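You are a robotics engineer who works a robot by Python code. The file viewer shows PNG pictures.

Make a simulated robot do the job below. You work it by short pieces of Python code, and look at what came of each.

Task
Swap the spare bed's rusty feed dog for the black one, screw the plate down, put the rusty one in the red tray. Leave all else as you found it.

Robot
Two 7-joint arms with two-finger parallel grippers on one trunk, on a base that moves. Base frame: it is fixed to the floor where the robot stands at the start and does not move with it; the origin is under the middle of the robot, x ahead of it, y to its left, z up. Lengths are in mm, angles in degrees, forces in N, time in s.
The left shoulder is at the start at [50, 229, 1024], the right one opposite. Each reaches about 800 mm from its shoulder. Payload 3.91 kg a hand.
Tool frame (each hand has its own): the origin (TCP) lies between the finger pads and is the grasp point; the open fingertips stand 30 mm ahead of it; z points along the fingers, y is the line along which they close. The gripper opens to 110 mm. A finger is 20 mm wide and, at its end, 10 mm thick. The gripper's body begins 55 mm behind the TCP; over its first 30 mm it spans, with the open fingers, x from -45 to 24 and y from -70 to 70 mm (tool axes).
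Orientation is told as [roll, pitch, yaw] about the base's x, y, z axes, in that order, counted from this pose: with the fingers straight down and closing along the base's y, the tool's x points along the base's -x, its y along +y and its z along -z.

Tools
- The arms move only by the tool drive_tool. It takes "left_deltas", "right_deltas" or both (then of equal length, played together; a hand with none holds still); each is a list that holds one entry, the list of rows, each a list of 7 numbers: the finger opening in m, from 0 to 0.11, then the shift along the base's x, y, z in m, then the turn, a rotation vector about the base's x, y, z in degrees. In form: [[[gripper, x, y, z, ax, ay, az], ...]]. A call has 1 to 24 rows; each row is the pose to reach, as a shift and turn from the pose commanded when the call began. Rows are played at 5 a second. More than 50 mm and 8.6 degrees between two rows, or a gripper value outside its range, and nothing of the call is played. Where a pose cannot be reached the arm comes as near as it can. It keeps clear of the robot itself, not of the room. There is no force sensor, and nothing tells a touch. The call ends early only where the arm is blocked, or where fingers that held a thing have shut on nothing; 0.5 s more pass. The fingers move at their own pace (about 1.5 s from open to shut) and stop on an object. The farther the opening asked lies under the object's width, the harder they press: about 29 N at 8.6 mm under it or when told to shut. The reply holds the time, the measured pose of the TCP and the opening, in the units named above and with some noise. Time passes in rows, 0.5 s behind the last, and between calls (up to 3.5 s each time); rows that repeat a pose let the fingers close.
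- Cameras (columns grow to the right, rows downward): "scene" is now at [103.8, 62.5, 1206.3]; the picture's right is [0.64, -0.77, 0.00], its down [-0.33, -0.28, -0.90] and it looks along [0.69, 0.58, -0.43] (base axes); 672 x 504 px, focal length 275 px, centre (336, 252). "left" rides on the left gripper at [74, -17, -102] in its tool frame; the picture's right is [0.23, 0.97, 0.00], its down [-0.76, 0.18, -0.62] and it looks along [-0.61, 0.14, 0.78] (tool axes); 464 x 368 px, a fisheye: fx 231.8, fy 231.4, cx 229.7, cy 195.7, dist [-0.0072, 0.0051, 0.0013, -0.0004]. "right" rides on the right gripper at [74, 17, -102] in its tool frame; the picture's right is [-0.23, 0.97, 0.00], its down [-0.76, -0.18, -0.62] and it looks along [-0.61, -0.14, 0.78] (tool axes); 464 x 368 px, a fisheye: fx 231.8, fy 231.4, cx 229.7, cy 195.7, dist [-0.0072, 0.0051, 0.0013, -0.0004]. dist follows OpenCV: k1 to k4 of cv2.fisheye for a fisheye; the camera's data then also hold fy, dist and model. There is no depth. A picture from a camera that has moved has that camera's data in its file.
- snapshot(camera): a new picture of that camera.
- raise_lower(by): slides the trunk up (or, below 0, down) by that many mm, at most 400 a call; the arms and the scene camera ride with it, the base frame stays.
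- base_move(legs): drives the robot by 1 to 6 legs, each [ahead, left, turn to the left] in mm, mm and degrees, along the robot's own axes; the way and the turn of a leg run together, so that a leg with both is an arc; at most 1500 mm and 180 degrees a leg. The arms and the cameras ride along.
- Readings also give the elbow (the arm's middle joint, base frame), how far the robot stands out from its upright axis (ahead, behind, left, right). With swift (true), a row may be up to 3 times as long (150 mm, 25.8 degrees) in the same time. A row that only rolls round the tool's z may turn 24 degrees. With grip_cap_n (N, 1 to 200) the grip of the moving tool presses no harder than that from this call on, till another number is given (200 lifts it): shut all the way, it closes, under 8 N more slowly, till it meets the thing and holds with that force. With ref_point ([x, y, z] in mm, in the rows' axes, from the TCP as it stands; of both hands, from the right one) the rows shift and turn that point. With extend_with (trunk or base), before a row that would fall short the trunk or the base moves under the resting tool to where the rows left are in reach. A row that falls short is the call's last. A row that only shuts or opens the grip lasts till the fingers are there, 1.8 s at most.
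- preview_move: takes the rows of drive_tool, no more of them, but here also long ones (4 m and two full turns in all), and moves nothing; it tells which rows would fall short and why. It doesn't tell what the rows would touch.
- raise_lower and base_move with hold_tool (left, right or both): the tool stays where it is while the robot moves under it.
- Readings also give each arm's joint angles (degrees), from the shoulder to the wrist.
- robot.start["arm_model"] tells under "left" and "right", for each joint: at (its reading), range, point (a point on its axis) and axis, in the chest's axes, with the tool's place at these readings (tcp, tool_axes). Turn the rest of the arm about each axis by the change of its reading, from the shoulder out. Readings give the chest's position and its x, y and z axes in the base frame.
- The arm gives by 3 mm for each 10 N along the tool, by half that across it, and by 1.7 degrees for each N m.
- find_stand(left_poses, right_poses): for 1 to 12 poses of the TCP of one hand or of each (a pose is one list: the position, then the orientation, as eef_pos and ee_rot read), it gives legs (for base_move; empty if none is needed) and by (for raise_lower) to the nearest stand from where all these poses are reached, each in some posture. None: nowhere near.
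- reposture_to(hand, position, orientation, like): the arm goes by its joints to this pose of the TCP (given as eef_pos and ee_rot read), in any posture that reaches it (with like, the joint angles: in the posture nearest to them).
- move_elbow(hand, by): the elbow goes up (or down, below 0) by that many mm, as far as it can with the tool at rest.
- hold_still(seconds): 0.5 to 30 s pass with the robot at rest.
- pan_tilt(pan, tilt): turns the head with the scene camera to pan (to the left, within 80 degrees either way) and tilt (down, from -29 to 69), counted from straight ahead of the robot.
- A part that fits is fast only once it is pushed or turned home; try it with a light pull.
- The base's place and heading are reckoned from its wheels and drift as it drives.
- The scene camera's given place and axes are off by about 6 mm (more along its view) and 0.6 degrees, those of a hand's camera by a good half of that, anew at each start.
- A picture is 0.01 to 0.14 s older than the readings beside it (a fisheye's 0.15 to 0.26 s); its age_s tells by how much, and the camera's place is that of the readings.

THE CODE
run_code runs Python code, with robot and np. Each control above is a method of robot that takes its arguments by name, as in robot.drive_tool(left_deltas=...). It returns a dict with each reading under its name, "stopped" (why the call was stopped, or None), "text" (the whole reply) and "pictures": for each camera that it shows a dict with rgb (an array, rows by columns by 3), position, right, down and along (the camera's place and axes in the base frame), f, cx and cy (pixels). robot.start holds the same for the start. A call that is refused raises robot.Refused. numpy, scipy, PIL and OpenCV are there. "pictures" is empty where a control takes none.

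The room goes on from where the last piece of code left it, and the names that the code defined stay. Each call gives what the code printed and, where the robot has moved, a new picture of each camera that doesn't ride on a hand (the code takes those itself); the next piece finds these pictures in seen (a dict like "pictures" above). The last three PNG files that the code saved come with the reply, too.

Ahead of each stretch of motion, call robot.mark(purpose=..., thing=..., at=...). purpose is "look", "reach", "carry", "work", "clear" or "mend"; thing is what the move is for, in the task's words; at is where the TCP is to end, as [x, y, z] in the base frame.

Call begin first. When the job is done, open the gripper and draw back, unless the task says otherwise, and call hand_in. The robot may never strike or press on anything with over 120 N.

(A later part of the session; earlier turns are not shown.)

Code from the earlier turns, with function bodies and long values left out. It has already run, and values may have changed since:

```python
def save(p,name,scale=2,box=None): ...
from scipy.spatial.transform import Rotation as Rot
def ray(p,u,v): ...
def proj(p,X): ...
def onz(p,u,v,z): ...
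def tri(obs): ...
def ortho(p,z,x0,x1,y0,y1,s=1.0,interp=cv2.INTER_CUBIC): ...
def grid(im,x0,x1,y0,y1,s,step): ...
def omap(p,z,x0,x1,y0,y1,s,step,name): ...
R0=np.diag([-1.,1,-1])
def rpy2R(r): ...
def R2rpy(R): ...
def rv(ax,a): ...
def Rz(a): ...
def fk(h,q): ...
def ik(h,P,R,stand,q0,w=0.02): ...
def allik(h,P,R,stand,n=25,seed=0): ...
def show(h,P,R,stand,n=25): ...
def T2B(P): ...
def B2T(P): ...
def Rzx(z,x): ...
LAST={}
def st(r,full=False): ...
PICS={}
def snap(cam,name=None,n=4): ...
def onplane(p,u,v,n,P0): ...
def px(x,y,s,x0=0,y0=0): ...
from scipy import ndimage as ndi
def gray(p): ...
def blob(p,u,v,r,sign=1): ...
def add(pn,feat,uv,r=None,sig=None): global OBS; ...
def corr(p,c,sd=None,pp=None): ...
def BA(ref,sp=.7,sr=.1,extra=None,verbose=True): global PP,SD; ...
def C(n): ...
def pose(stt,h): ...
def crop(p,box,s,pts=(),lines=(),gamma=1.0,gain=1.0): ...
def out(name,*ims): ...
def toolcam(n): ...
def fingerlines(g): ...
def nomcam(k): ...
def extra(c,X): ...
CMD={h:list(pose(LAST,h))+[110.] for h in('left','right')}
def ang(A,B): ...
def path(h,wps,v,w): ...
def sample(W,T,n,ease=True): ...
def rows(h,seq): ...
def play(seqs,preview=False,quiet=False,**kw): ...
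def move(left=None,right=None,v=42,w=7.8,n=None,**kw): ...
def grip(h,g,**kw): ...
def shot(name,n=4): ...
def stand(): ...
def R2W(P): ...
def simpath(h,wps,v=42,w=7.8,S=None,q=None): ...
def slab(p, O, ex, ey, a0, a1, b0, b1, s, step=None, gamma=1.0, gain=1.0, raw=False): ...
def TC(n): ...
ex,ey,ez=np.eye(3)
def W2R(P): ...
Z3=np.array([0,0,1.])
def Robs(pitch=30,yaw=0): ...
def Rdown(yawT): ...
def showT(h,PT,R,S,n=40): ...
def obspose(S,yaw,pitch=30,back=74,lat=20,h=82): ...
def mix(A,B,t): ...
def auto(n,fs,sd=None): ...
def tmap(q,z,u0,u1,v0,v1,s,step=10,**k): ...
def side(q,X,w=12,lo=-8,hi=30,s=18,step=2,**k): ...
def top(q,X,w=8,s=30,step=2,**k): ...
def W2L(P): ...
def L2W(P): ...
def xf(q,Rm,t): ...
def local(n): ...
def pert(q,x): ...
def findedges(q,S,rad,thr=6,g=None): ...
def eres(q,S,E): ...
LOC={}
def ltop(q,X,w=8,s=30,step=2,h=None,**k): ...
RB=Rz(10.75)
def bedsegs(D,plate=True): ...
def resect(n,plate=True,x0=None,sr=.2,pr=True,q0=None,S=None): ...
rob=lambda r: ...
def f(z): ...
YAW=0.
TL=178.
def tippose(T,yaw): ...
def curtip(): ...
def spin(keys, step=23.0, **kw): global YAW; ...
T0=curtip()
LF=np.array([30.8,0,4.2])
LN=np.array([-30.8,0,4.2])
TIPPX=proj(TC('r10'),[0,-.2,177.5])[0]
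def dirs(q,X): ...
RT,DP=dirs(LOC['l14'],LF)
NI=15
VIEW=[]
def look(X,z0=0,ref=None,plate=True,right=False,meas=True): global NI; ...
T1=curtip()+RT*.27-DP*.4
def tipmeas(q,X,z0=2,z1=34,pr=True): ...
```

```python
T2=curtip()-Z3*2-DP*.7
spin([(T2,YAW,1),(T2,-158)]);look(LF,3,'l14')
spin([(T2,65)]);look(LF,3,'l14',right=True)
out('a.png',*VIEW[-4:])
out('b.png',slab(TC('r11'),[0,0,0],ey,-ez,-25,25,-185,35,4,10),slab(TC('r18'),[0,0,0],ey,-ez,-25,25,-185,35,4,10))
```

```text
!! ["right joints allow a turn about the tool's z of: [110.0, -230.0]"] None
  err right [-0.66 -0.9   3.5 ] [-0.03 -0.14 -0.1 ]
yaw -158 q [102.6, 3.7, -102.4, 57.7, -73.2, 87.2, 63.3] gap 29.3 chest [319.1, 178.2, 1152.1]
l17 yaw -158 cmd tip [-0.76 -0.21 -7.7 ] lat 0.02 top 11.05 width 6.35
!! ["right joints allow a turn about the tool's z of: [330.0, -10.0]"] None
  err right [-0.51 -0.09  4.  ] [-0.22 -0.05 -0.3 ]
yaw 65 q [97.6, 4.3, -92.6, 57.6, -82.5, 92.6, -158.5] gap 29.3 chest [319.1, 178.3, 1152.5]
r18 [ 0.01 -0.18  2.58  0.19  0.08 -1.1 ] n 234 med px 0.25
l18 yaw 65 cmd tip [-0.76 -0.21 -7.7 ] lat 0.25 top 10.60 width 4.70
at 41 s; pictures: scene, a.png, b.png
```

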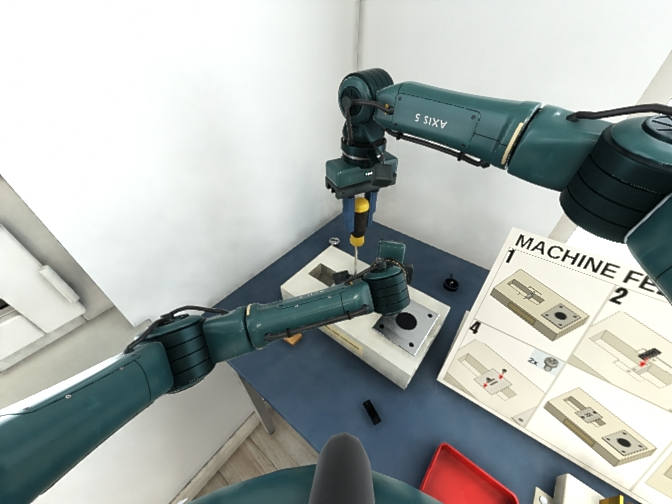

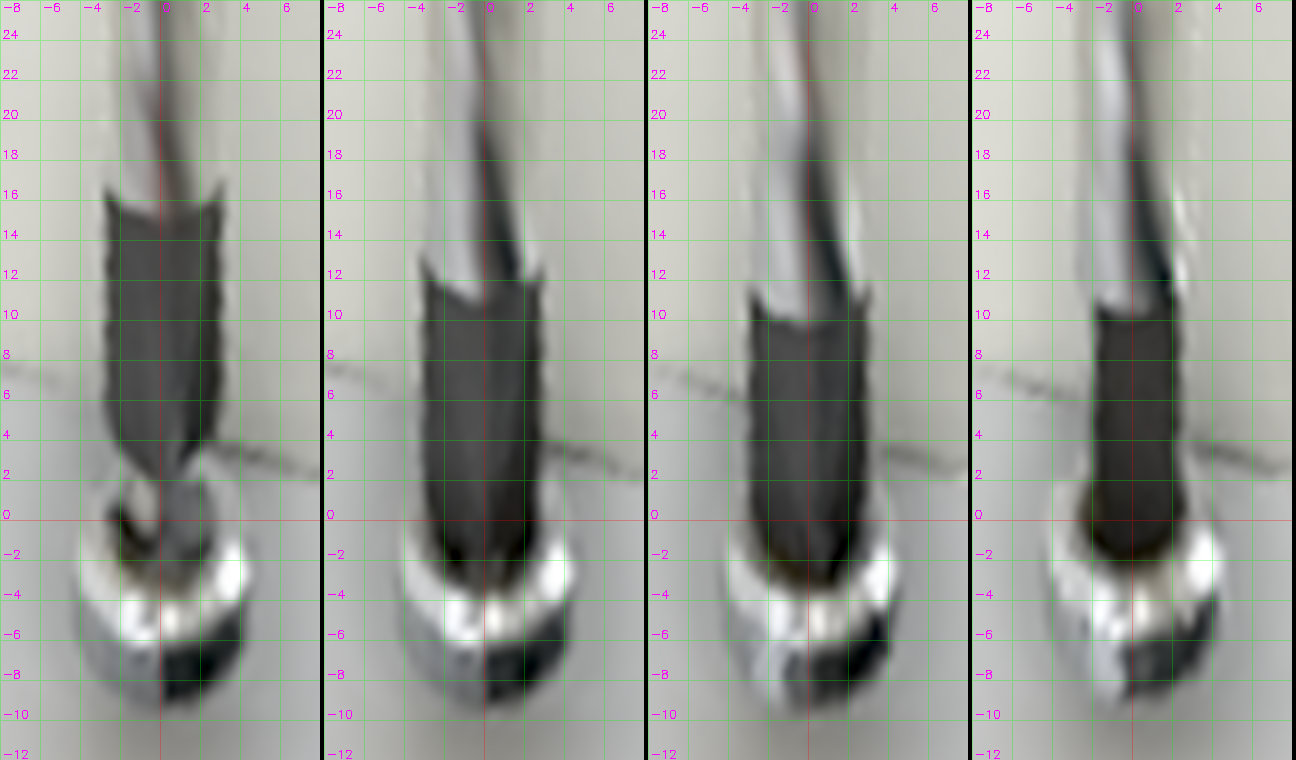

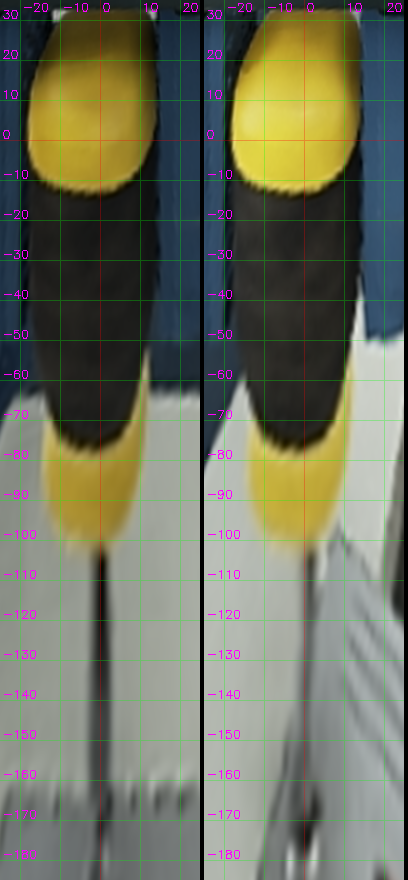

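```python
AXF=T2.copy();AXF[2]=L2W(LF)[2]     # commanded tip place that stands for the far screw's head top when tight
def at(AX,z): return AX+Z3*z
VIEW=[];rise=.5
spin([(at(AXF,rise+1.5),YAW,2)]);look(LF,3,'l14')
for k in range(2):
    spin([(at(AXF,rise+1.5),-209),(at(AXF,rise-1),-209,1),(at(AXF,rise-7.3),-209,2)]);look(LF,3,'l14')
    rise+=.525
    spin([(at(AXF,rise-7.3),65),(at(AXF,rise-5),65,1),(at(AXF,rise+1.5),65,1)]);look(LF,3+rise,'l14')
out('a.png',*VIEW)
```

```text
!! ["right joints allow a turn about the tool's z of: [340.0, -10.0]"] None
  err right [-1.81  0.21 -0.  ] [-0.32 -0.02 -0.3 ]
yaw 65 q [98.2, 4.2, -92.3, 57.6, -82.2, 93.2, -158.4] gap 29.3 chest [319.5, 178.6, 1152.5]
l19 yaw 65 cmd tip [-0.76 -0.21  2.  ] lat 0.22 top 15.85 width 4.75
!! ["right joints allow a turn about the tool's z of: [60.0, -280.0]"] None
  err right [-1.63 -0.29  3.  ] [-0.03 -0.1  -0.  ]
yaw -209 q [104.9, 3.1, -106.9, 57.9, -68.9, 84.9, 113.4] gap 29.3 chest [319.6, 178.5, 1152.4]
l20 yaw -209 cmd tip [-0.76 -0.21 -6.8 ] lat -0.07 top 11.10 width 4.75
!! ["right joints allow a turn about the tool's z of: [340.0, -10.0]"] None
  err right [-1.41 -2.39  0.77] [-0.27  0.17 -0.2 ]
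yaw 65 q [98.2, 4.1, -92.5, 57.4, -82.0, 93.2, -158.7] gap 29.3 chest [320.0, 179.0, 1152.4]
l21 yaw 65 cmd tip [-0.76 -0.21  2.53] lat 0.17 top 15.75 width 4.85
!! ["right joints allow a turn about the tool's z of: [60.0, -280.0]"] None
  err right [-1.53  1.51  2.67] [-0.03 -0.1  -0.  ]
yaw -209 q [105.0, 3.2, -106.8, 57.9, -69.0, 85.0, 113.5] gap 29.3 chest [319.6, 178.5, 1152.0]
l22 yaw -209 cmd tip [-0.76 -0.21 -6.27] lat -0.10 top 11.30 width 4.80
!! ["right joints allow a turn about the tool's z of: [340.0, -10.0]"] None
  err right [-2.71 -0.99  1.05] [ 0.07 -0.12 -0.2 ]
yaw 65 q [98.3, 4.5, -92.3, 58.3, -82.3, 93.0, -158.0] gap 29.3 chest [319.2, 178.8, 1152.2]
l23 yaw 65 cmd tip [-0.76 -0.21  3.05] lat 0.12 top 15.00 width 4.75
at 55 s; pictures: scene, a.png
```

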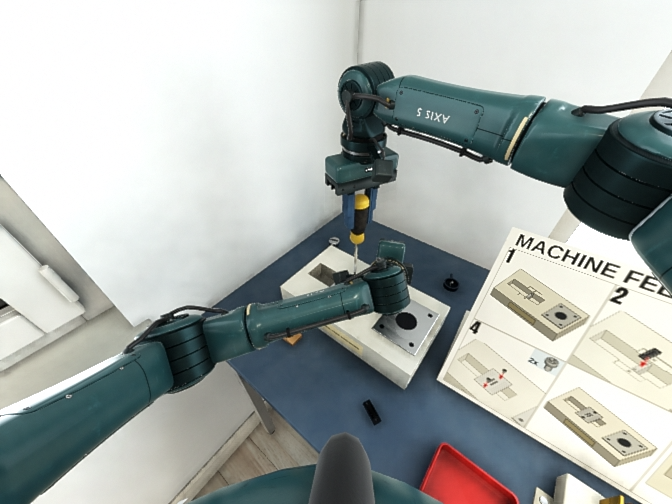

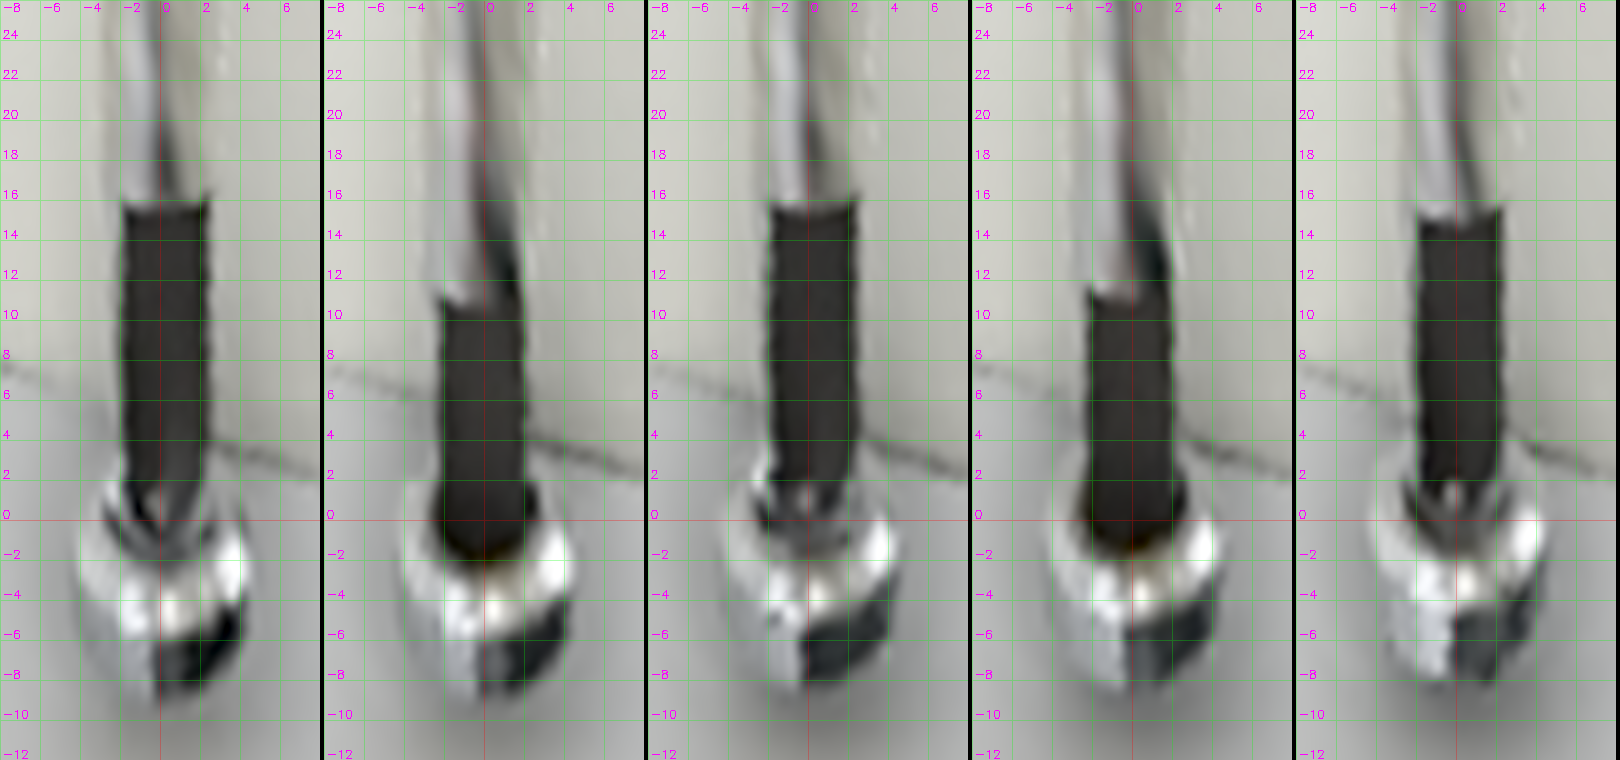

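```python
q=look(LF,4,'l14',right=True)
def sdgrip(n):
    im=slab(TC(n),[0,0,0],ey,-ez,-25,25,-120,35,10,raw=True);yl=(im[...,0]-im[...,2])/(im.sum(2)+30);zs=-35+np.arange(im.shape[0])/10
    c=yl[:,190:270].mean(1);g=ndi.gaussian_filter1d(c,5,order=1)
    pk=lambda a,b,s:zs[(zs>a)&(zs<b)][np.argmax(s*g[(zs>a)&(zs<b)])]
    row=yl[(zs>84)&(zs<92)].mean(0);w=np.where(row>row.max()/2)[0]
    return np.array([pk(0,25,-1),pk(60,90,1),pk(90,115,-1),-25+(w[0]+w[-1])/20])
for n in('r9','r10','r11','r12','r13','r14','r18','r24'): print(n,sdgrip(n))
def headz(q,X):
    s=20;im=side(q,X,w=6,lo=-7,hi=12,s=s,step=None,raw=True).mean(2);sub=im[:,170:215];m=np.clip(sub-(sub.max()-30),0,None);return 12-(m.sum(1)*np.arange(len(m))).sum()/m.sum()/s
print([round(headz(LOC['l%d'%i],LF),2) for i in range(12,25)])
```

```text
r24 [-0.23 -0.47  0.75  0.01 -0.05  0.06] n 237 med px 0.13
l24 yaw 65 cmd tip [-0.76 -0.21  3.05] lat 0.12 top 15.00 width 4.75
r9 [14.7  74.8  99.9  -2.55]
r10 [ 14.7   74.7  101.9   -2.65]
r11 [14.6  74.6  99.7  -2.35]
r12 [ 14.6  74.8 105.8  -3.9]
r13 [14.6 74.8 99.9 -2.2]
r14 [ 14.6   74.7  100.3   -1.65]
r18 [ 14.6  74.5 100.2  -2.4]
r24 [ 14.7   74.7  100.2   -2.45]
[np.float64(-2.61), np.float64(-2.6), np.float64(-2.67), np.float64(-2.65), np.float64(-2.56), np.float64(-2.8), np.float64(-2.1), np.float64(-2.24), np.float64(-2.15), np.float64(-1.5), np.float64(-1.46), np.float64(-0.73), np.float64(-0.74)]
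at 55 s; pictures: none, as the robot has not moved
```

```python
import io,contextlib
def quiet(f,*a,**k):
    b=io.StringIO()
    with contextlib.redirect_stdout(b): r=f(*a,**k)
    if isinstance(r,dict) and r.get('stopped'): print(b.getvalue());raise RuntimeError(r['stopped'])
    return r
def zerr(): return round(float(LAST['right_eef_pos'][2]-CMD['right'][0][2]),1)
def unstroke(AX,X,ref,rise,h0):
    quiet(spin,[(at(AX,rise+2),-209),(at(AX,rise-1),-209,1),(at(AX,rise-7.2),-209,2)]);e=zerr()
    q=quiet(look,X,3+rise,ref);lat,tp,w=tipmeas(q,X,3+rise,pr=False);h1=headz(q,X)-h0
    if abs(lat)>1 or abs(h1-rise)>1: print('seat?',lat,tp,h1,e);return None
    quiet(spin,[(at(AX,rise+.6-7.2),65),(at(AX,rise-3),65,1),(at(AX,rise+2.6),65,1)])
    q=quiet(look,X,3+rise,ref);h2=headz(q,X)-h0
    print('seated lat %.2f top-rise %.2f zerr %.1f head %.2f -> %.2f'%(lat,tp-rise,e,h1,h2),'lifted',np.round(tipmeas(q,X,3+h2,pr=False),2));return h2
VIEW=[];rise=1.8
for k in range(4):
    h=unstroke(AXF,LF,'l14',rise,-2.62)
    if h is None or not .2<h-rise<1.1: break
    rise=h
out('a.png',*VIEW[-5:])
```

```text
seated lat -0.12 top-rise 10.10 zerr 2.7 head 1.78 -> 2.41 lifted [ 0.12 18.8   4.65]
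seated lat -0.02 top-rise 10.24 zerr 1.8 head 2.30 -> 2.95 lifted [ 0.15 18.45  4.6 ]
seated lat 0.08 top-rise 10.20 zerr 1.7 head 2.94 -> 2.97 lifted [-0.12 19.05  4.55]
at 75 s; pictures: scene, a.png
```

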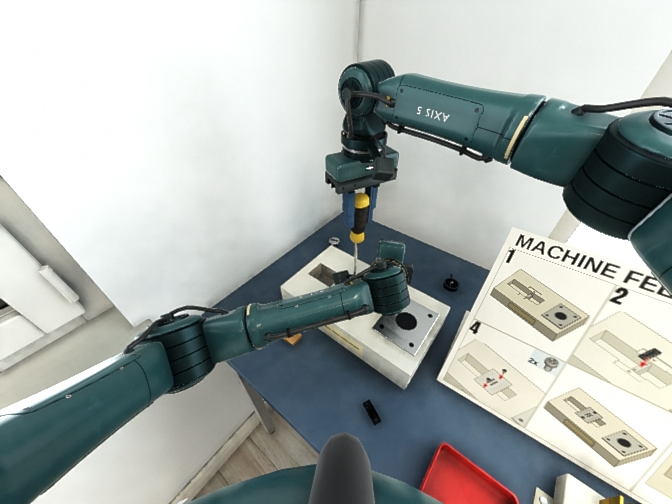

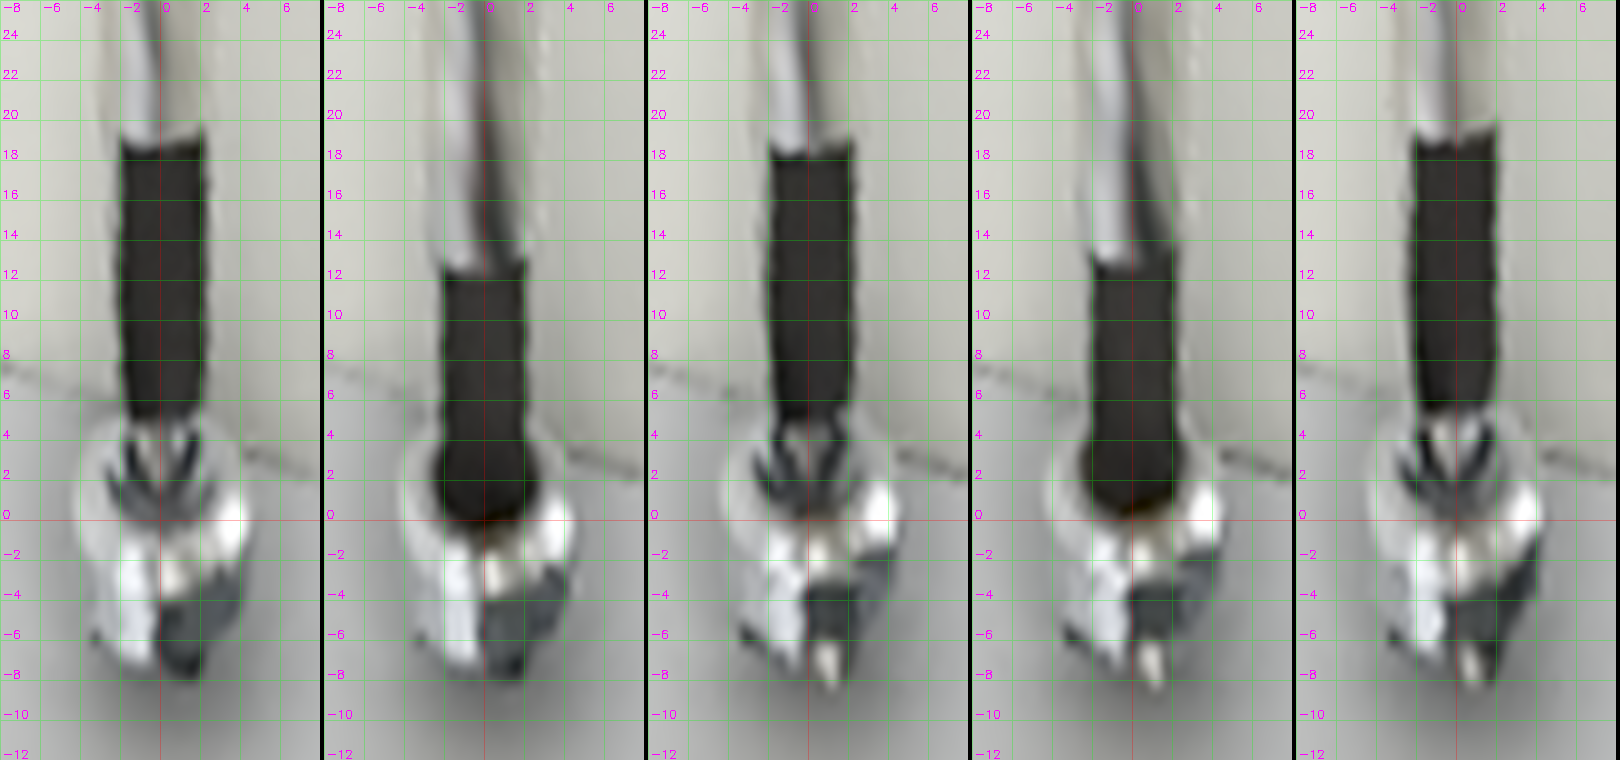

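```python
AXN=AXF+RB@(LN-LF)
def both(keysR,Pl1,Rl1=None,**kw):
    global YAW
    T0,y0=curtip(),YAW;seq=[]
    for T,y,n in keysR:
        for t in np.arange(1,n+1)/n: seq.append((*tippose(T0+(T-T0)*t,y0+(y-y0)*t),0))
        T0,y0=T,y
    W,T=path('left',Pl1,42,7.8);r=play({'right':seq,'left':sample(W,T,len(seq))},**kw)
    if not kw.get('preview'): YAW=y0
    return r
OBSF=[np.copy(x) for x in CMD['left']]
PoN=CMD['left'][0]+RB@(LN-LF)
robot.mark(purpose='reach',thing='near plate screw',at=(at(AXN,6)+Z3*TL).round().tolist())
keys=[(at(AXF,12),42,1),(at(AXN,12),-210,11),(at(AXN,5),-250,2)]
try: r=both(keys,[(PoN,None)])
except robot.Refused as e: print(e);r=both(keys,[(PoN,None)],swift=True)
VIEW=[];q=look(LN,5,right=True);REFN='l%d'%(NI-1);print(headz(q,LN))
out('a.png',VIEW[-1],ltop(q,[0,0,0],40,8,5,48),ltop(LOC['r%d'%(NI-1)],LN,16,10,4))
```

```text
row 1 steps farther than a row can; nothing moved
left [719.4, 506.7, 887.0] [60.0, 0.0, -54.3] gap 15.3 q [46, 11, -74, 99, -8, -78, -20] elbT [435. 491. 942.]
right [660.7, 547.4, 1026.7] [-0.1, 0.1, 120.7] gap 29.3 q [114, 1, -115, 70, -59, 78, 163] elbT [ 749.  114. 1270.]
t 78.1 base [320.1, 177.2, 44.0] chest [320.1, 179.3, 1152.7]
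!! ["left joints allow a turn about the tool's z of: [230.0, -100.0]", "right joints allow a turn about the tool's z of: [10.0, -340.0]"] None
  err left [-1.14  0.05 -0.48] [-0.   0.  -0.3]
  err right [-0.45  0.03  0.5 ] [-0.03 -0.14 -0.3 ]
l31 [-1.62 -0.94 -1.26 -0.13 -0.11  0.13] n 213 med px 0.12
r31 [ 1.38  0.53 -0.14  0.02 -0.1   0.53] n 152 med px 0.31
l31 yaw -250 cmd tip [-0.76 -0.21  5.  ] lat 0.93 top 20.80 width 7.25
-2.5000370168994355
at 78 s; pictures: scene, a.png
```

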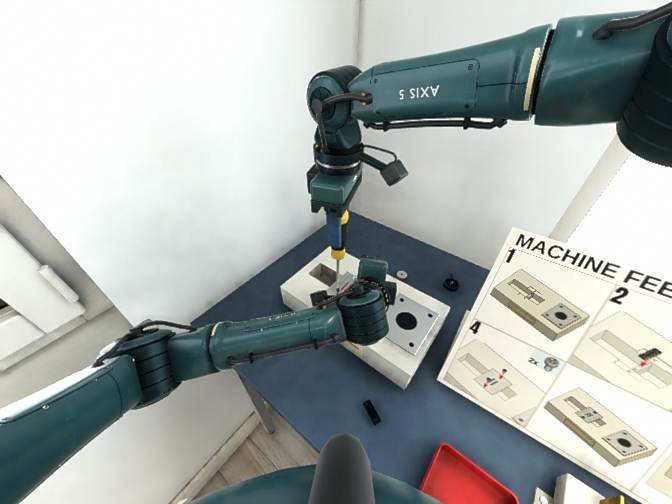

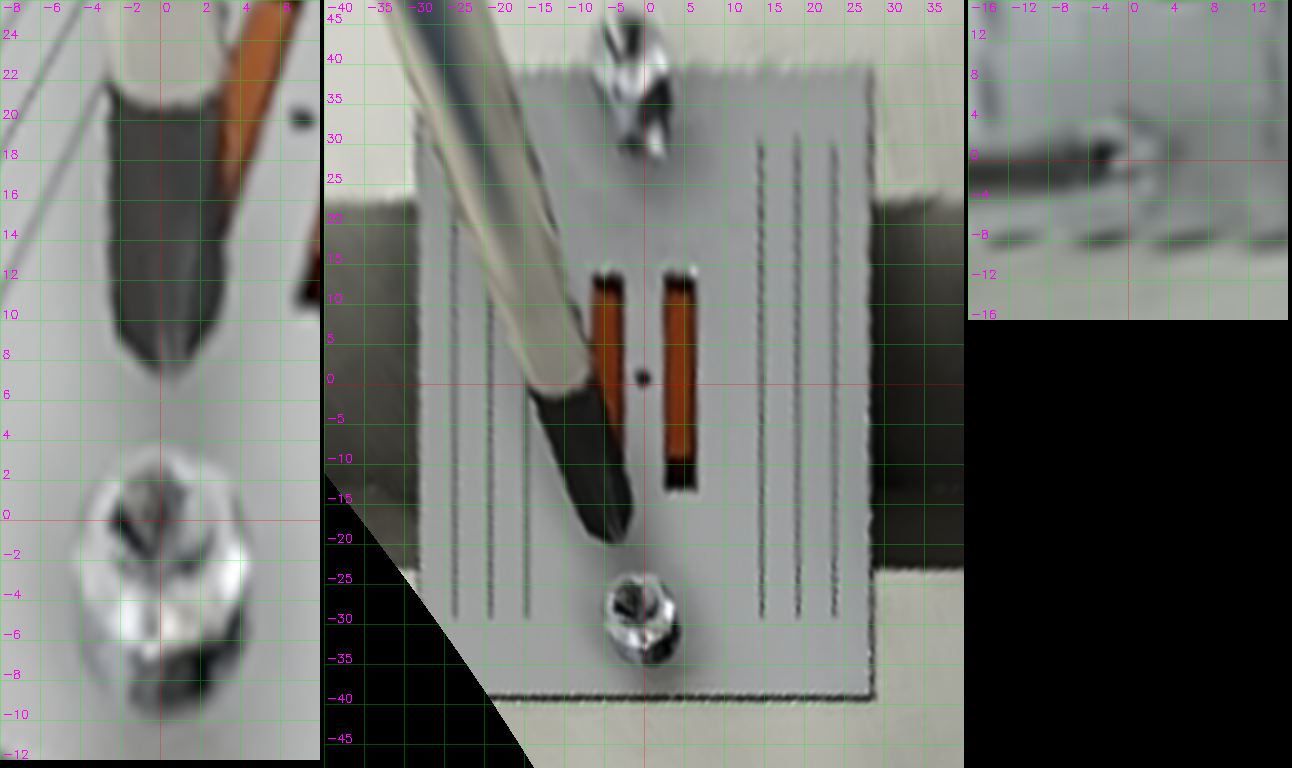

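```python
def tipmeas(q,X,z0=2,z1=34,pr=True):
    s=20;im=side(q,X,w=7,lo=z0,hi=z1,s=s,step=None,raw=True);im=im.mean(2)+1.5*np.clip(im[...,0]-im[...,2]-8,0,None);zs=z1-np.arange(im.shape[0])/s;xs=-7+np.arange(im.shape[1])/s
    box=ndi.uniform_filter(im,(60,100),mode='constant',cval=200);r,c=np.unravel_index(np.argmin(box),box.shape)
    col=np.median(im[:,max(c-45,0):c+45],1);lo=col[r];t=r
    while col[t]<lo+35 and t>0:t-=1
    pf=im[t+80:t+140].mean(0);th=80;l=c;r=c
    while pf[l]<th and l>0:l-=1
    while pf[r]<th and r<len(pf)-1:r+=1
    res=(xs[l]+xs[r])/2,zs[t],xs[r]-xs[l]
    if pr: print('lat %.2f top %.2f width %.2f'%res)
    return res
AXN=AXN-RT*.3-DP*.4
robot.mark(purpose='work',thing='near plate screw',at=(at(AXN,-7)+Z3*TL).round().tolist())
spin([(at(AXN,0),YAW,1),(at(AXN,-7.5),YAW,2)]);q=look(LN,3,REFN);lat,tp,w=tipmeas(q,LN,3)
if abs(lat)<.7 and 9.5<tp<12.8:
    spin([(at(AXN,-7.2),65),(at(AXN,-3),65,1),(at(AXN,2.6),65,1)]);q=look(LN,3,REFN);print(headz(q,LN)+2.55)
out('a.png',*VIEW)
```

```text
!! ["right joints allow a turn about the tool's z of: [10.0, -340.0]"] None
  err right [-0.65 -0.23  3.4 ] [-0.03 -0.14 -0.1 ]
yaw -250 q [113.0, 1.0, -115.1, 69.9, -59.3, 77.1, 163.1] gap 29.3 chest [319.0, 179.0, 1151.8]
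l32 yaw -250 cmd tip [-1.24 -0.06 -7.5 ] lat 0.00 top 10.85 width 6.30
lat 0.00 top 10.85 width 6.30
!! ["right joints allow a turn about the tool's z of: [340.0, -20.0]"] None
  err right [-1.8  -0.37  0.3 ] [ 0.05 -0.22 -0.  ]
yaw 65 q [99.4, 4.7, -92.3, 70.2, -81.0, 91.7, -146.6] gap 29.3 chest [319.3, 179.5, 1151.5]
l33 yaw 65 cmd tip [-1.24 -0.06  2.6 ] lat -0.07 top 15.00 width 4.75
0.49102169158089115
at 82 s; pictures: scene, a.png
```

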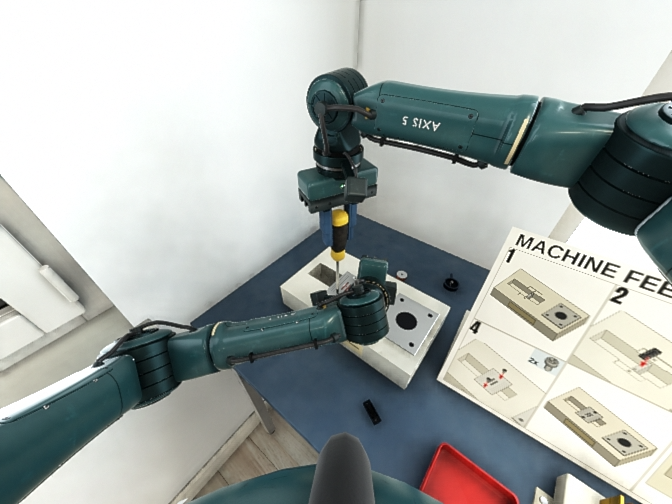

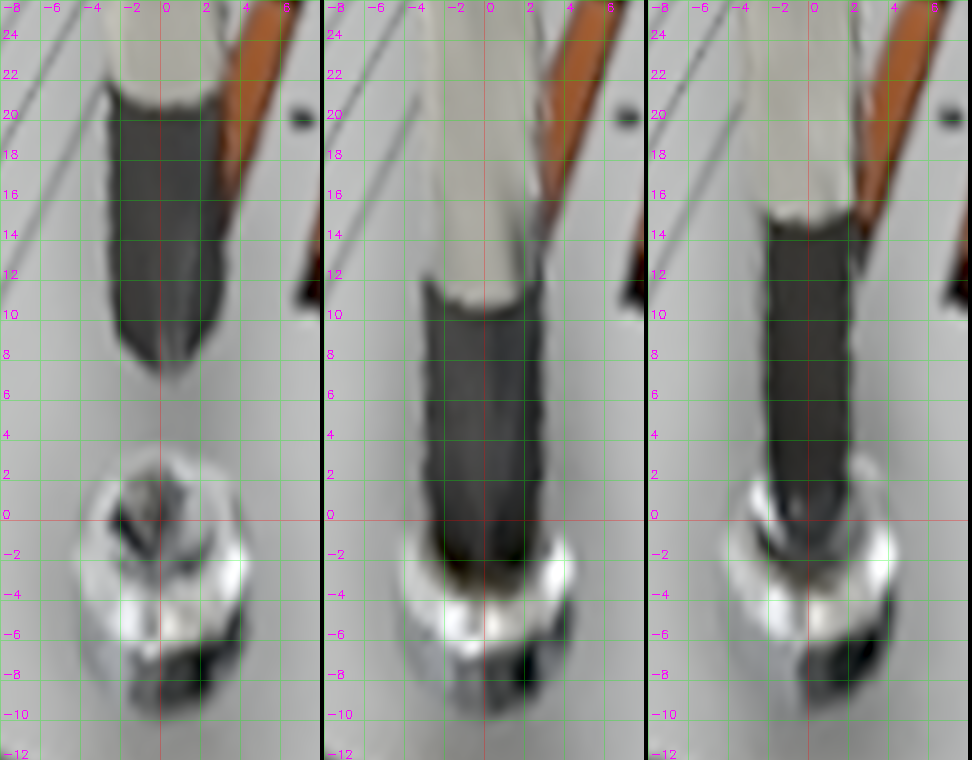

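```python
VIEW=[];rise=.5
for k in range(7):
    h=unstroke(AXN,LN,REFN,rise,-2.55)
    if h is None or not .25<h-rise<1.1: break
    rise=h
out('a.png',*VIEW[-5:])
q=LOC['l%d'%(NI-1)];out('b.png',crop(q,(90,0,300,130),6))
```

```text
seated lat 0.18 top-rise 10.10 zerr 3.8 head 0.42 -> 1.08 lifted [ 0.4 16.4  4.9]
seated lat 0.05 top-rise 9.97 zerr 3.2 head 0.91 -> 1.61 lifted [ 0.15 18.    5.5 ]
seated lat -0.05 top-rise 9.94 zerr 2.9 head 1.62 -> 2.14 lifted [ 0.25 18.1   5.5 ]
seated lat 0.30 top-rise 10.06 zerr 2.0 head 2.23 -> 2.93 lifted [ 0.25 18.5   5.7 ]
seated lat 0.02 top-rise 10.12 zerr 1.6 head 2.84 -> 2.80 lifted [ 0.13 18.4   5.85]
at 116 s; pictures: scene, a.png, b.png
```

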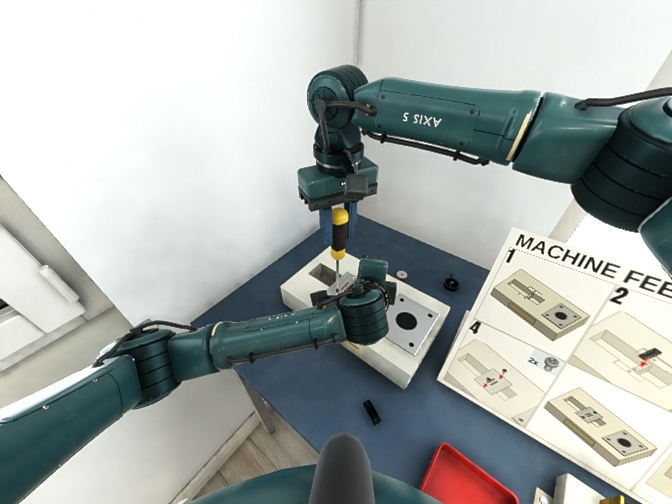

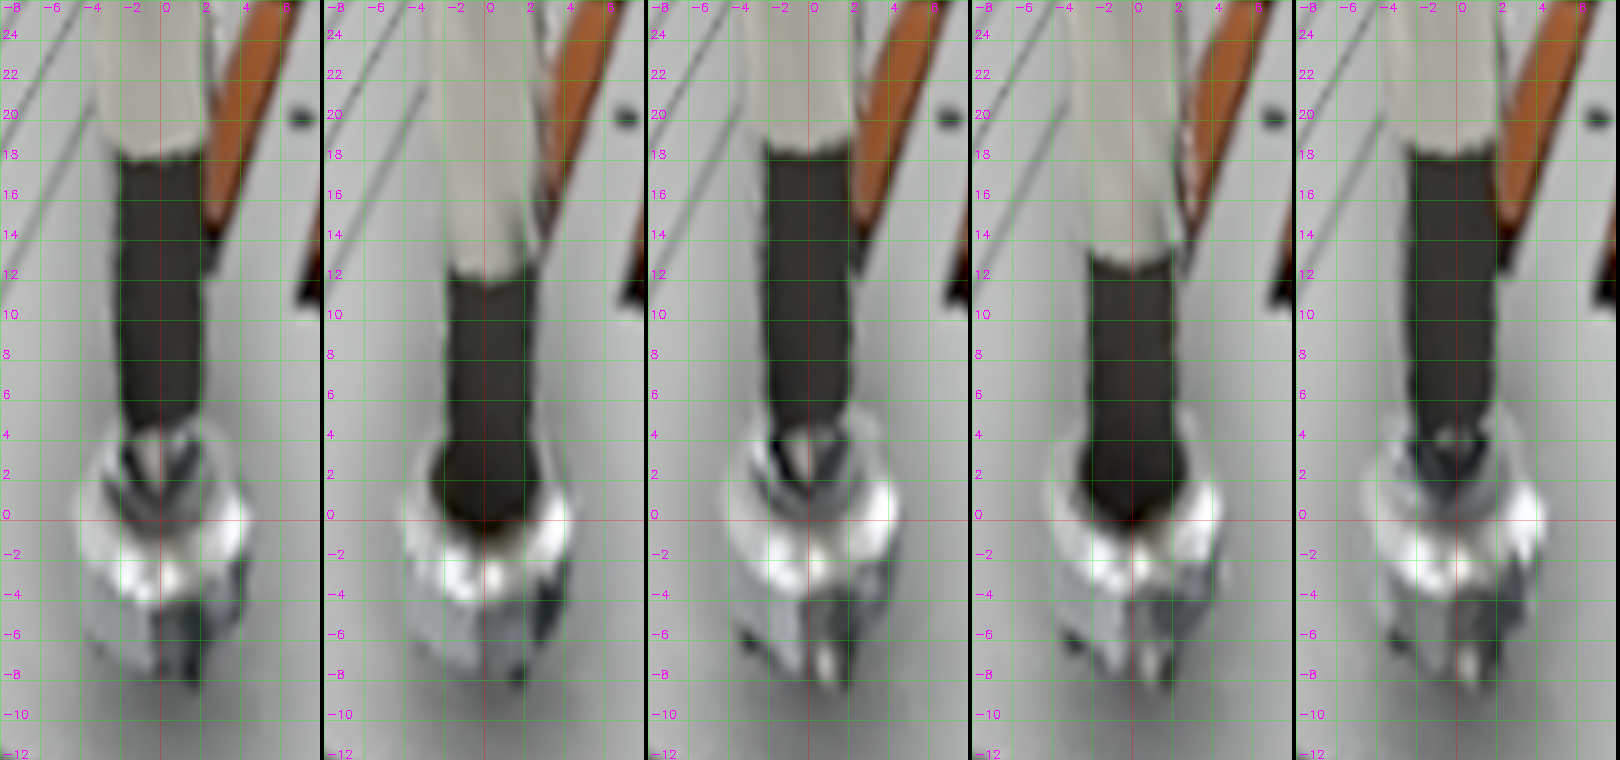

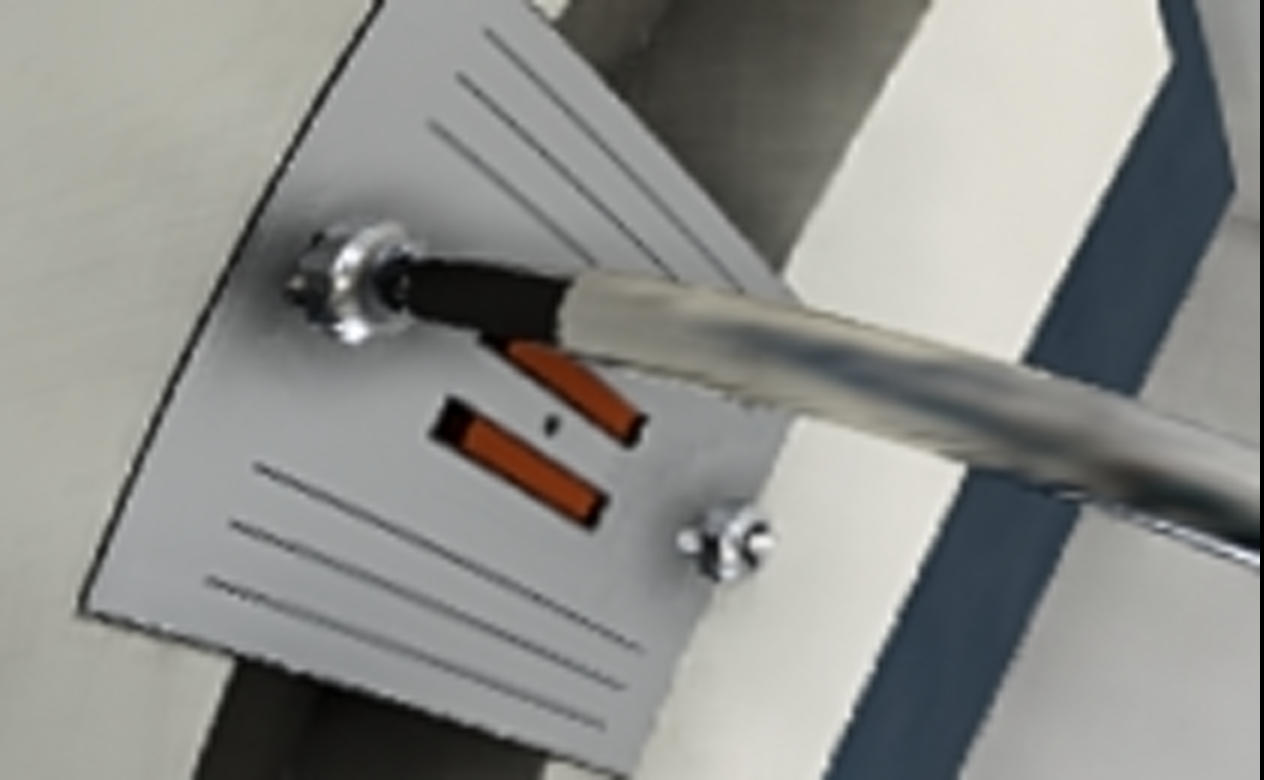

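```python
def handloc(n):
    q=LOC[n];t=TC(n);Rq=np.stack([q['right'],q['down'],q['along']],1);Rt=np.stack([t['right'],t['down'],t['along']],1)
    R=Rq@Rt.T;return q['position']-R@t['position'],R
def handerr(n,pt=(0,0,30)):
    h={'l':'left','r':'right'}[n[0]];P,R=handloc(n);Pc,Rc,_=PICS[n]['cmd'][h]
    e=P+R@pt-W2L(Pc+Rc@pt);print(n,'point',P+R@pt,'minus cmd',e,'rot',np.degrees(Rot.from_matrix(R@(RB.T@Rc).T).as_rotvec()));return e
for n in('l10','l11','l14','l31','l43'): handerr(n)
OBSN=[np.copy(x) for x in CMD['left']]
RLD=RB@R0
Pl,Rl,_=CMD['left'];Pr,Rr,_=CMD['right'];PARK=T2B([835,255,1110])
robot.mark(purpose='clear',thing='screwdriver',at=PARK.round().tolist())
wr=[(Pr+Z3*18,None,0,18),(T2B([815,405,1075]),None,0,25),(T2B([838,345,1100]),None,0,35),(PARK,None,0,35)]
wl=[(Pl-Rl[:,2]*75+Z3*10,Rl,20,18),(T2B([745,345,945]),mix(Rl,RLD,.45),45),(L2W([0,0,30+45]),RLD,68)]
Wr,Tr=path('right',wr,42,7.8);Wl,Tl=path('left',wl,42,7.8);n=int(np.ceil(Tl[-1]+1));print(n,Tr,Tl)
sr=sample(Wr,Tr,11);sr+=[sr[-1]]*(n-11);seqs={'left':sample(Wl,Tl,n),'right':sr}
play(seqs,preview=True)
```

```text
l10 point [-70.45 -29.29 118.22] minus cmd [-1.81  1.56  2.  ] rot [ 0.17 -0.02 -0.07]
l11 point [101.62 -40.46  33.93] minus cmd [-2.87  0.32  0.45] rot [-0.   -0.02 -0.14]
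l14 point [102.08 -39.67  34.26] minus cmd [-2.41  1.11  0.77] rot [ 0.05 -0.01 -0.16]
l31 point [ 40.67 -39.67  34.86] minus cmd [-2.22  1.11  1.37] rot [ 0.12 -0.11 -0.16]
l43 point [ 40.92 -39.43  34.67] minus cmd [-1.98  1.35  1.18] rot [ 0.11 -0.11 -0.15]
17 [0.   1.   3.79 5.76 8.35] [ 0.    4.47  9.43 15.49]
every row is in reach
at 116 s; pictures: scene
```

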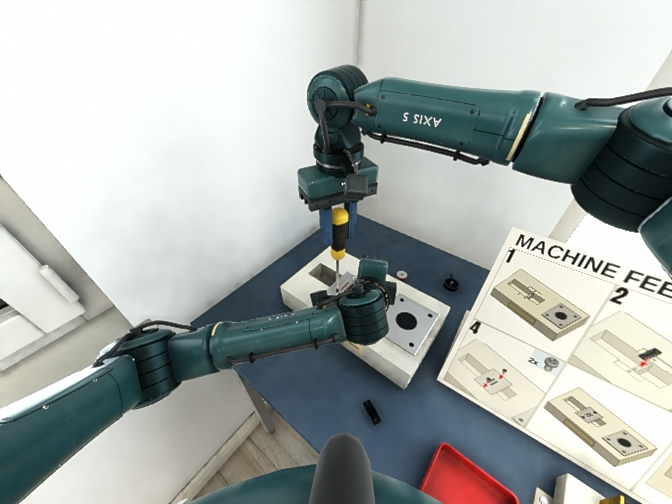

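```python
from scipy.spatial import cKDTree
def boxpts(x0,x1,y0,y1,z0,z1,st=8):
    g=np.meshgrid(*[np.linspace(a,b,int((b-a)/st)+2) for a,b in((x0,x1),(y0,y1),(z0,z1))]);return np.stack([a.ravel() for a in g],1)
def handpts(h,g,sd=False):
    s=-1 if h=='left' else 1;g=max(g,30) if sd else g
    P=[boxpts(-10,10,g/2,g/2+14,-55,30),boxpts(-10,10,-g/2-14,-g/2,-55,30),boxpts(-26,26,-76,76,-105,-55),boxpts(-45,0,-25,25,-105,-55),boxpts(-40,40,-40,40,-230,-105),boxpts(60,112,s*20-22,s*20+22,-140,-90)]
    if sd: P+=[boxpts(-15,15,-15,15,-27,75),boxpts(-3,3,-3,3,75,178)]
    return np.vstack(P)
def gaps(seqs):
    n=len(next(iter(seqs.values())));o=[]
    for i in range(n):
        W={h:(seqs[h][i] if h in seqs else CMD[h]) for h in CMD}
        A,B=[handpts(h,W[h][2],h=='right')@W[h][1].T+W[h][0] for h in('left','right')]
        o.append((int(cKDTree(A).query(B)[0].min()),int(A[:,2].min())))
    print(o);return min(x[0] for x in o)
LOFF=np.array([-2.1,1.2,1.2])
def Lcmd(tip): return L2W(np.array(tip,float)-LOFF)+Z3*30     # left TCP command for upright fingertips at a bed-frame point
wl[-1]=(Lcmd([0,0,30]),RLD,68);Wl,Tl=path('left',wl,42,7.8);seqs['left']=sample(Wl,Tl,n)
if gaps(seqs)>12:
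    robot.mark(purpose='reach',thing='plate',at=Lcmd([0,0,-7]).round().tolist())
    play(seqs)
    def lookL(plate=True,S=None,right=False):
        global NI
        n='l%d'%NI;NI+=1;shot(n,6);q=resect(n,plate,S=S);handerr(n)
        if right: shot('r'+n[1:],6)
        return q
    q=lookL(right=True);out('a.png',crop(q,(100,20,380,260),4));out('b.png',ltop(q,[0,10,0],90,7,10,50))
    out('c.png',crop(C('r%d'%(NI-1)),(0,0,464,300),2.5))
```

```text
[(21, 854), (20, 865), (36, 875), (40, 885), (57, 895), (47, 897), (46, 896), (55, 896), (62, 897), (56, 898), (44, 893), (34, 887), (26, 881), (26, 876), (35, 872), (58, 869), (69, 867)]
left [694.5, 553.1, 898.5] [0.0, 0.2, 10.5] gap 69.3 q [54, -6, -36, 67, 28, -114, 7] elbT [505. 438. 987.]
right [770.5, 409.4, 1110.3] [0.0, -0.2, 75.8] gap 29.3 q [107, 33, -88, 88, -76, 102, -155] elbT [ 814.  -35. 1232.]
t 119.9 base [320.1, 177.2, 44.0] chest [319.9, 179.4, 1151.8]
!! ["left joints allow a turn about the tool's z of: [190.0, -170.0]", "right joints allow a turn about the tool's z of: [350.0, -10.0]"] None
  err left [ 0.41 -0.09  0.7 ] [-0.04  0.2  -0.25]
  err right [-0.5  -0.24  0.3 ] [ 0.19 -0.05 -0.2 ]
l44 [ 0.39 -0.38  3.44  0.15 -0.01 -0.09] n 273 med px 0.25
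l44 point [ 1.48 -0.15 31.91] minus cmd [-0.62  1.05  3.11] rot [ 0.05  0.04 -0.3 ]
at 120 s; pictures: scene, a.png, b.png, c.png
```

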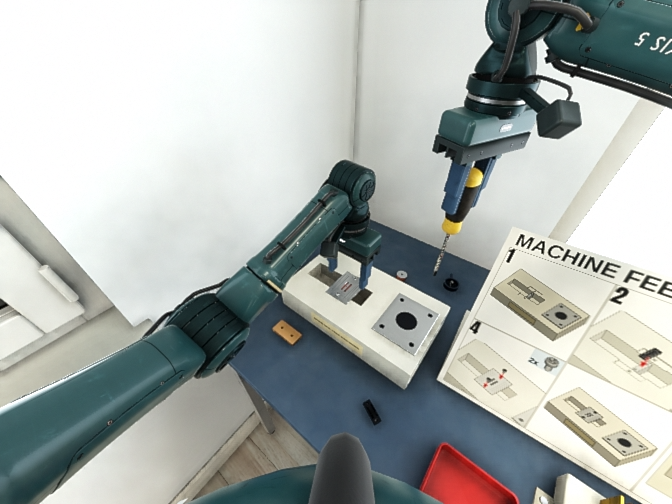

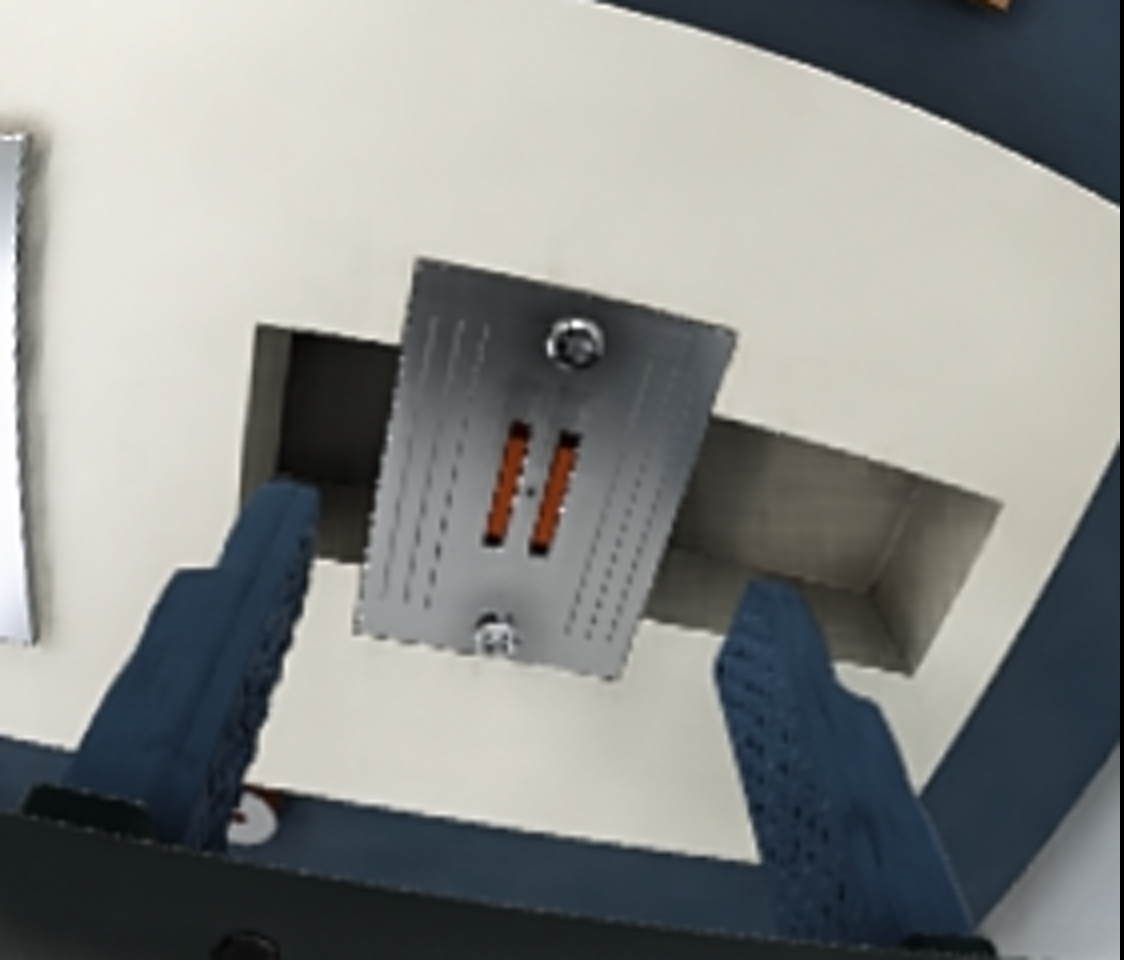

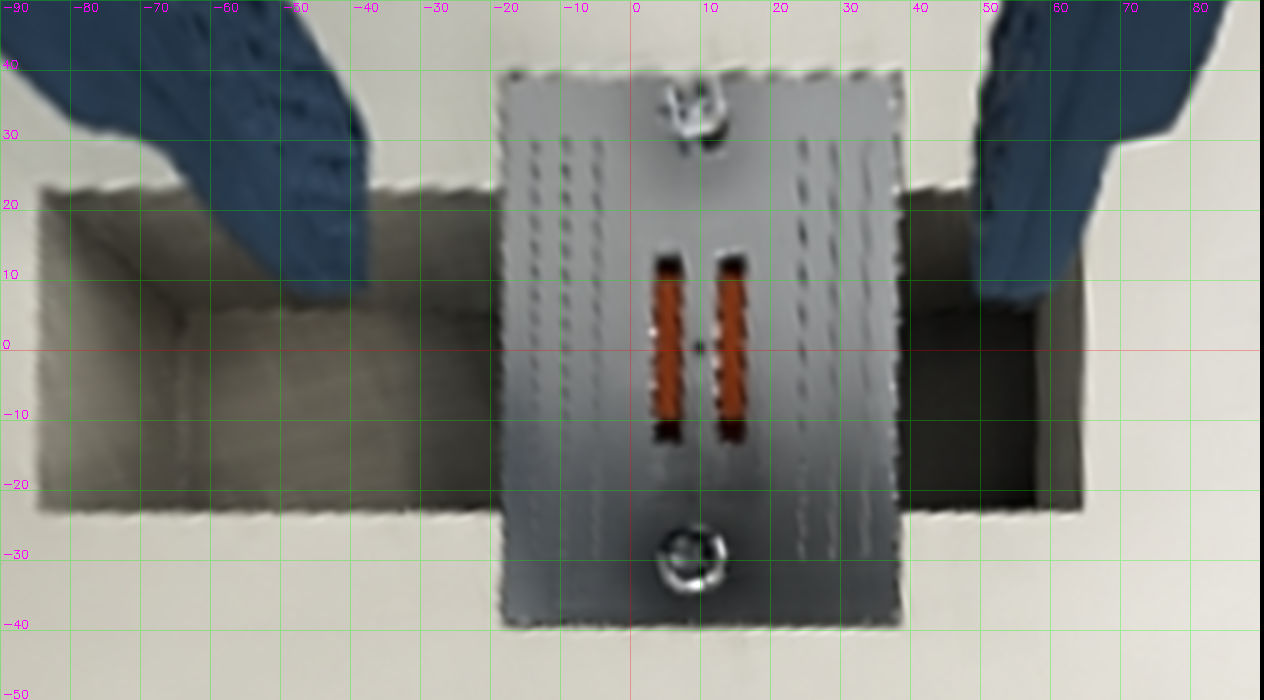

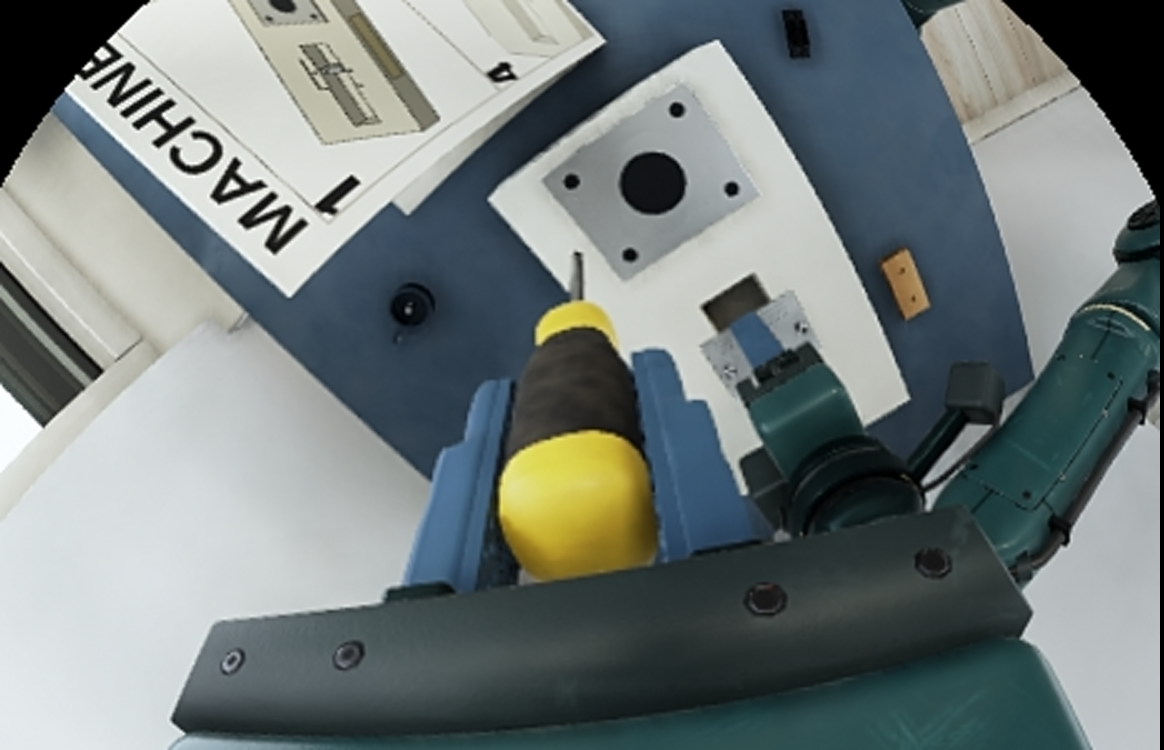

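```python
LOFF=np.array([-.8,1.05,2.6]);RLD=Rz(.28)@RB@R0
move(left=[(Lcmd([.2,0,-7]),RLD,64)],n=4)
q=lookL();out('a.png',crop(q,(100,20,380,260),4))
```

```text
left [692.5, 553.2, 858.9] [0.0, 0.2, 11.2] gap 62.8 q [51, -6, -38, 65, 27, -109, 6] elbT [496. 432. 969.]
right [770.5, 409.3, 1110.4] [0.0, -0.2, 75.8] gap 29.3 q [107, 33, -88, 88, -76, 102, -155] elbT [ 814.  -35. 1232.]
t 121.3 base [320.1, 177.2, 44.0] chest [319.8, 179.4, 1151.8]
!! ["left joints allow a turn about the tool's z of: [190.0, -120.0]"] None
  err left [-0.48  0.06 -0.5 ] [-0.04  0.2   0.17]
  err right [-0.5  -0.34  0.4 ] [ 0.19 -0.05 -0.2 ]
l45 [-0.18 -0.48  2.   -0.11  0.    0.1 ] n 266 med px 0.25
l45 point [ 0.45 -0.16 -6.34] minus cmd [-0.55  0.89  3.26] rot [-0.17  0.22  0.05]
at 121 s; pictures: scene, a.png
```

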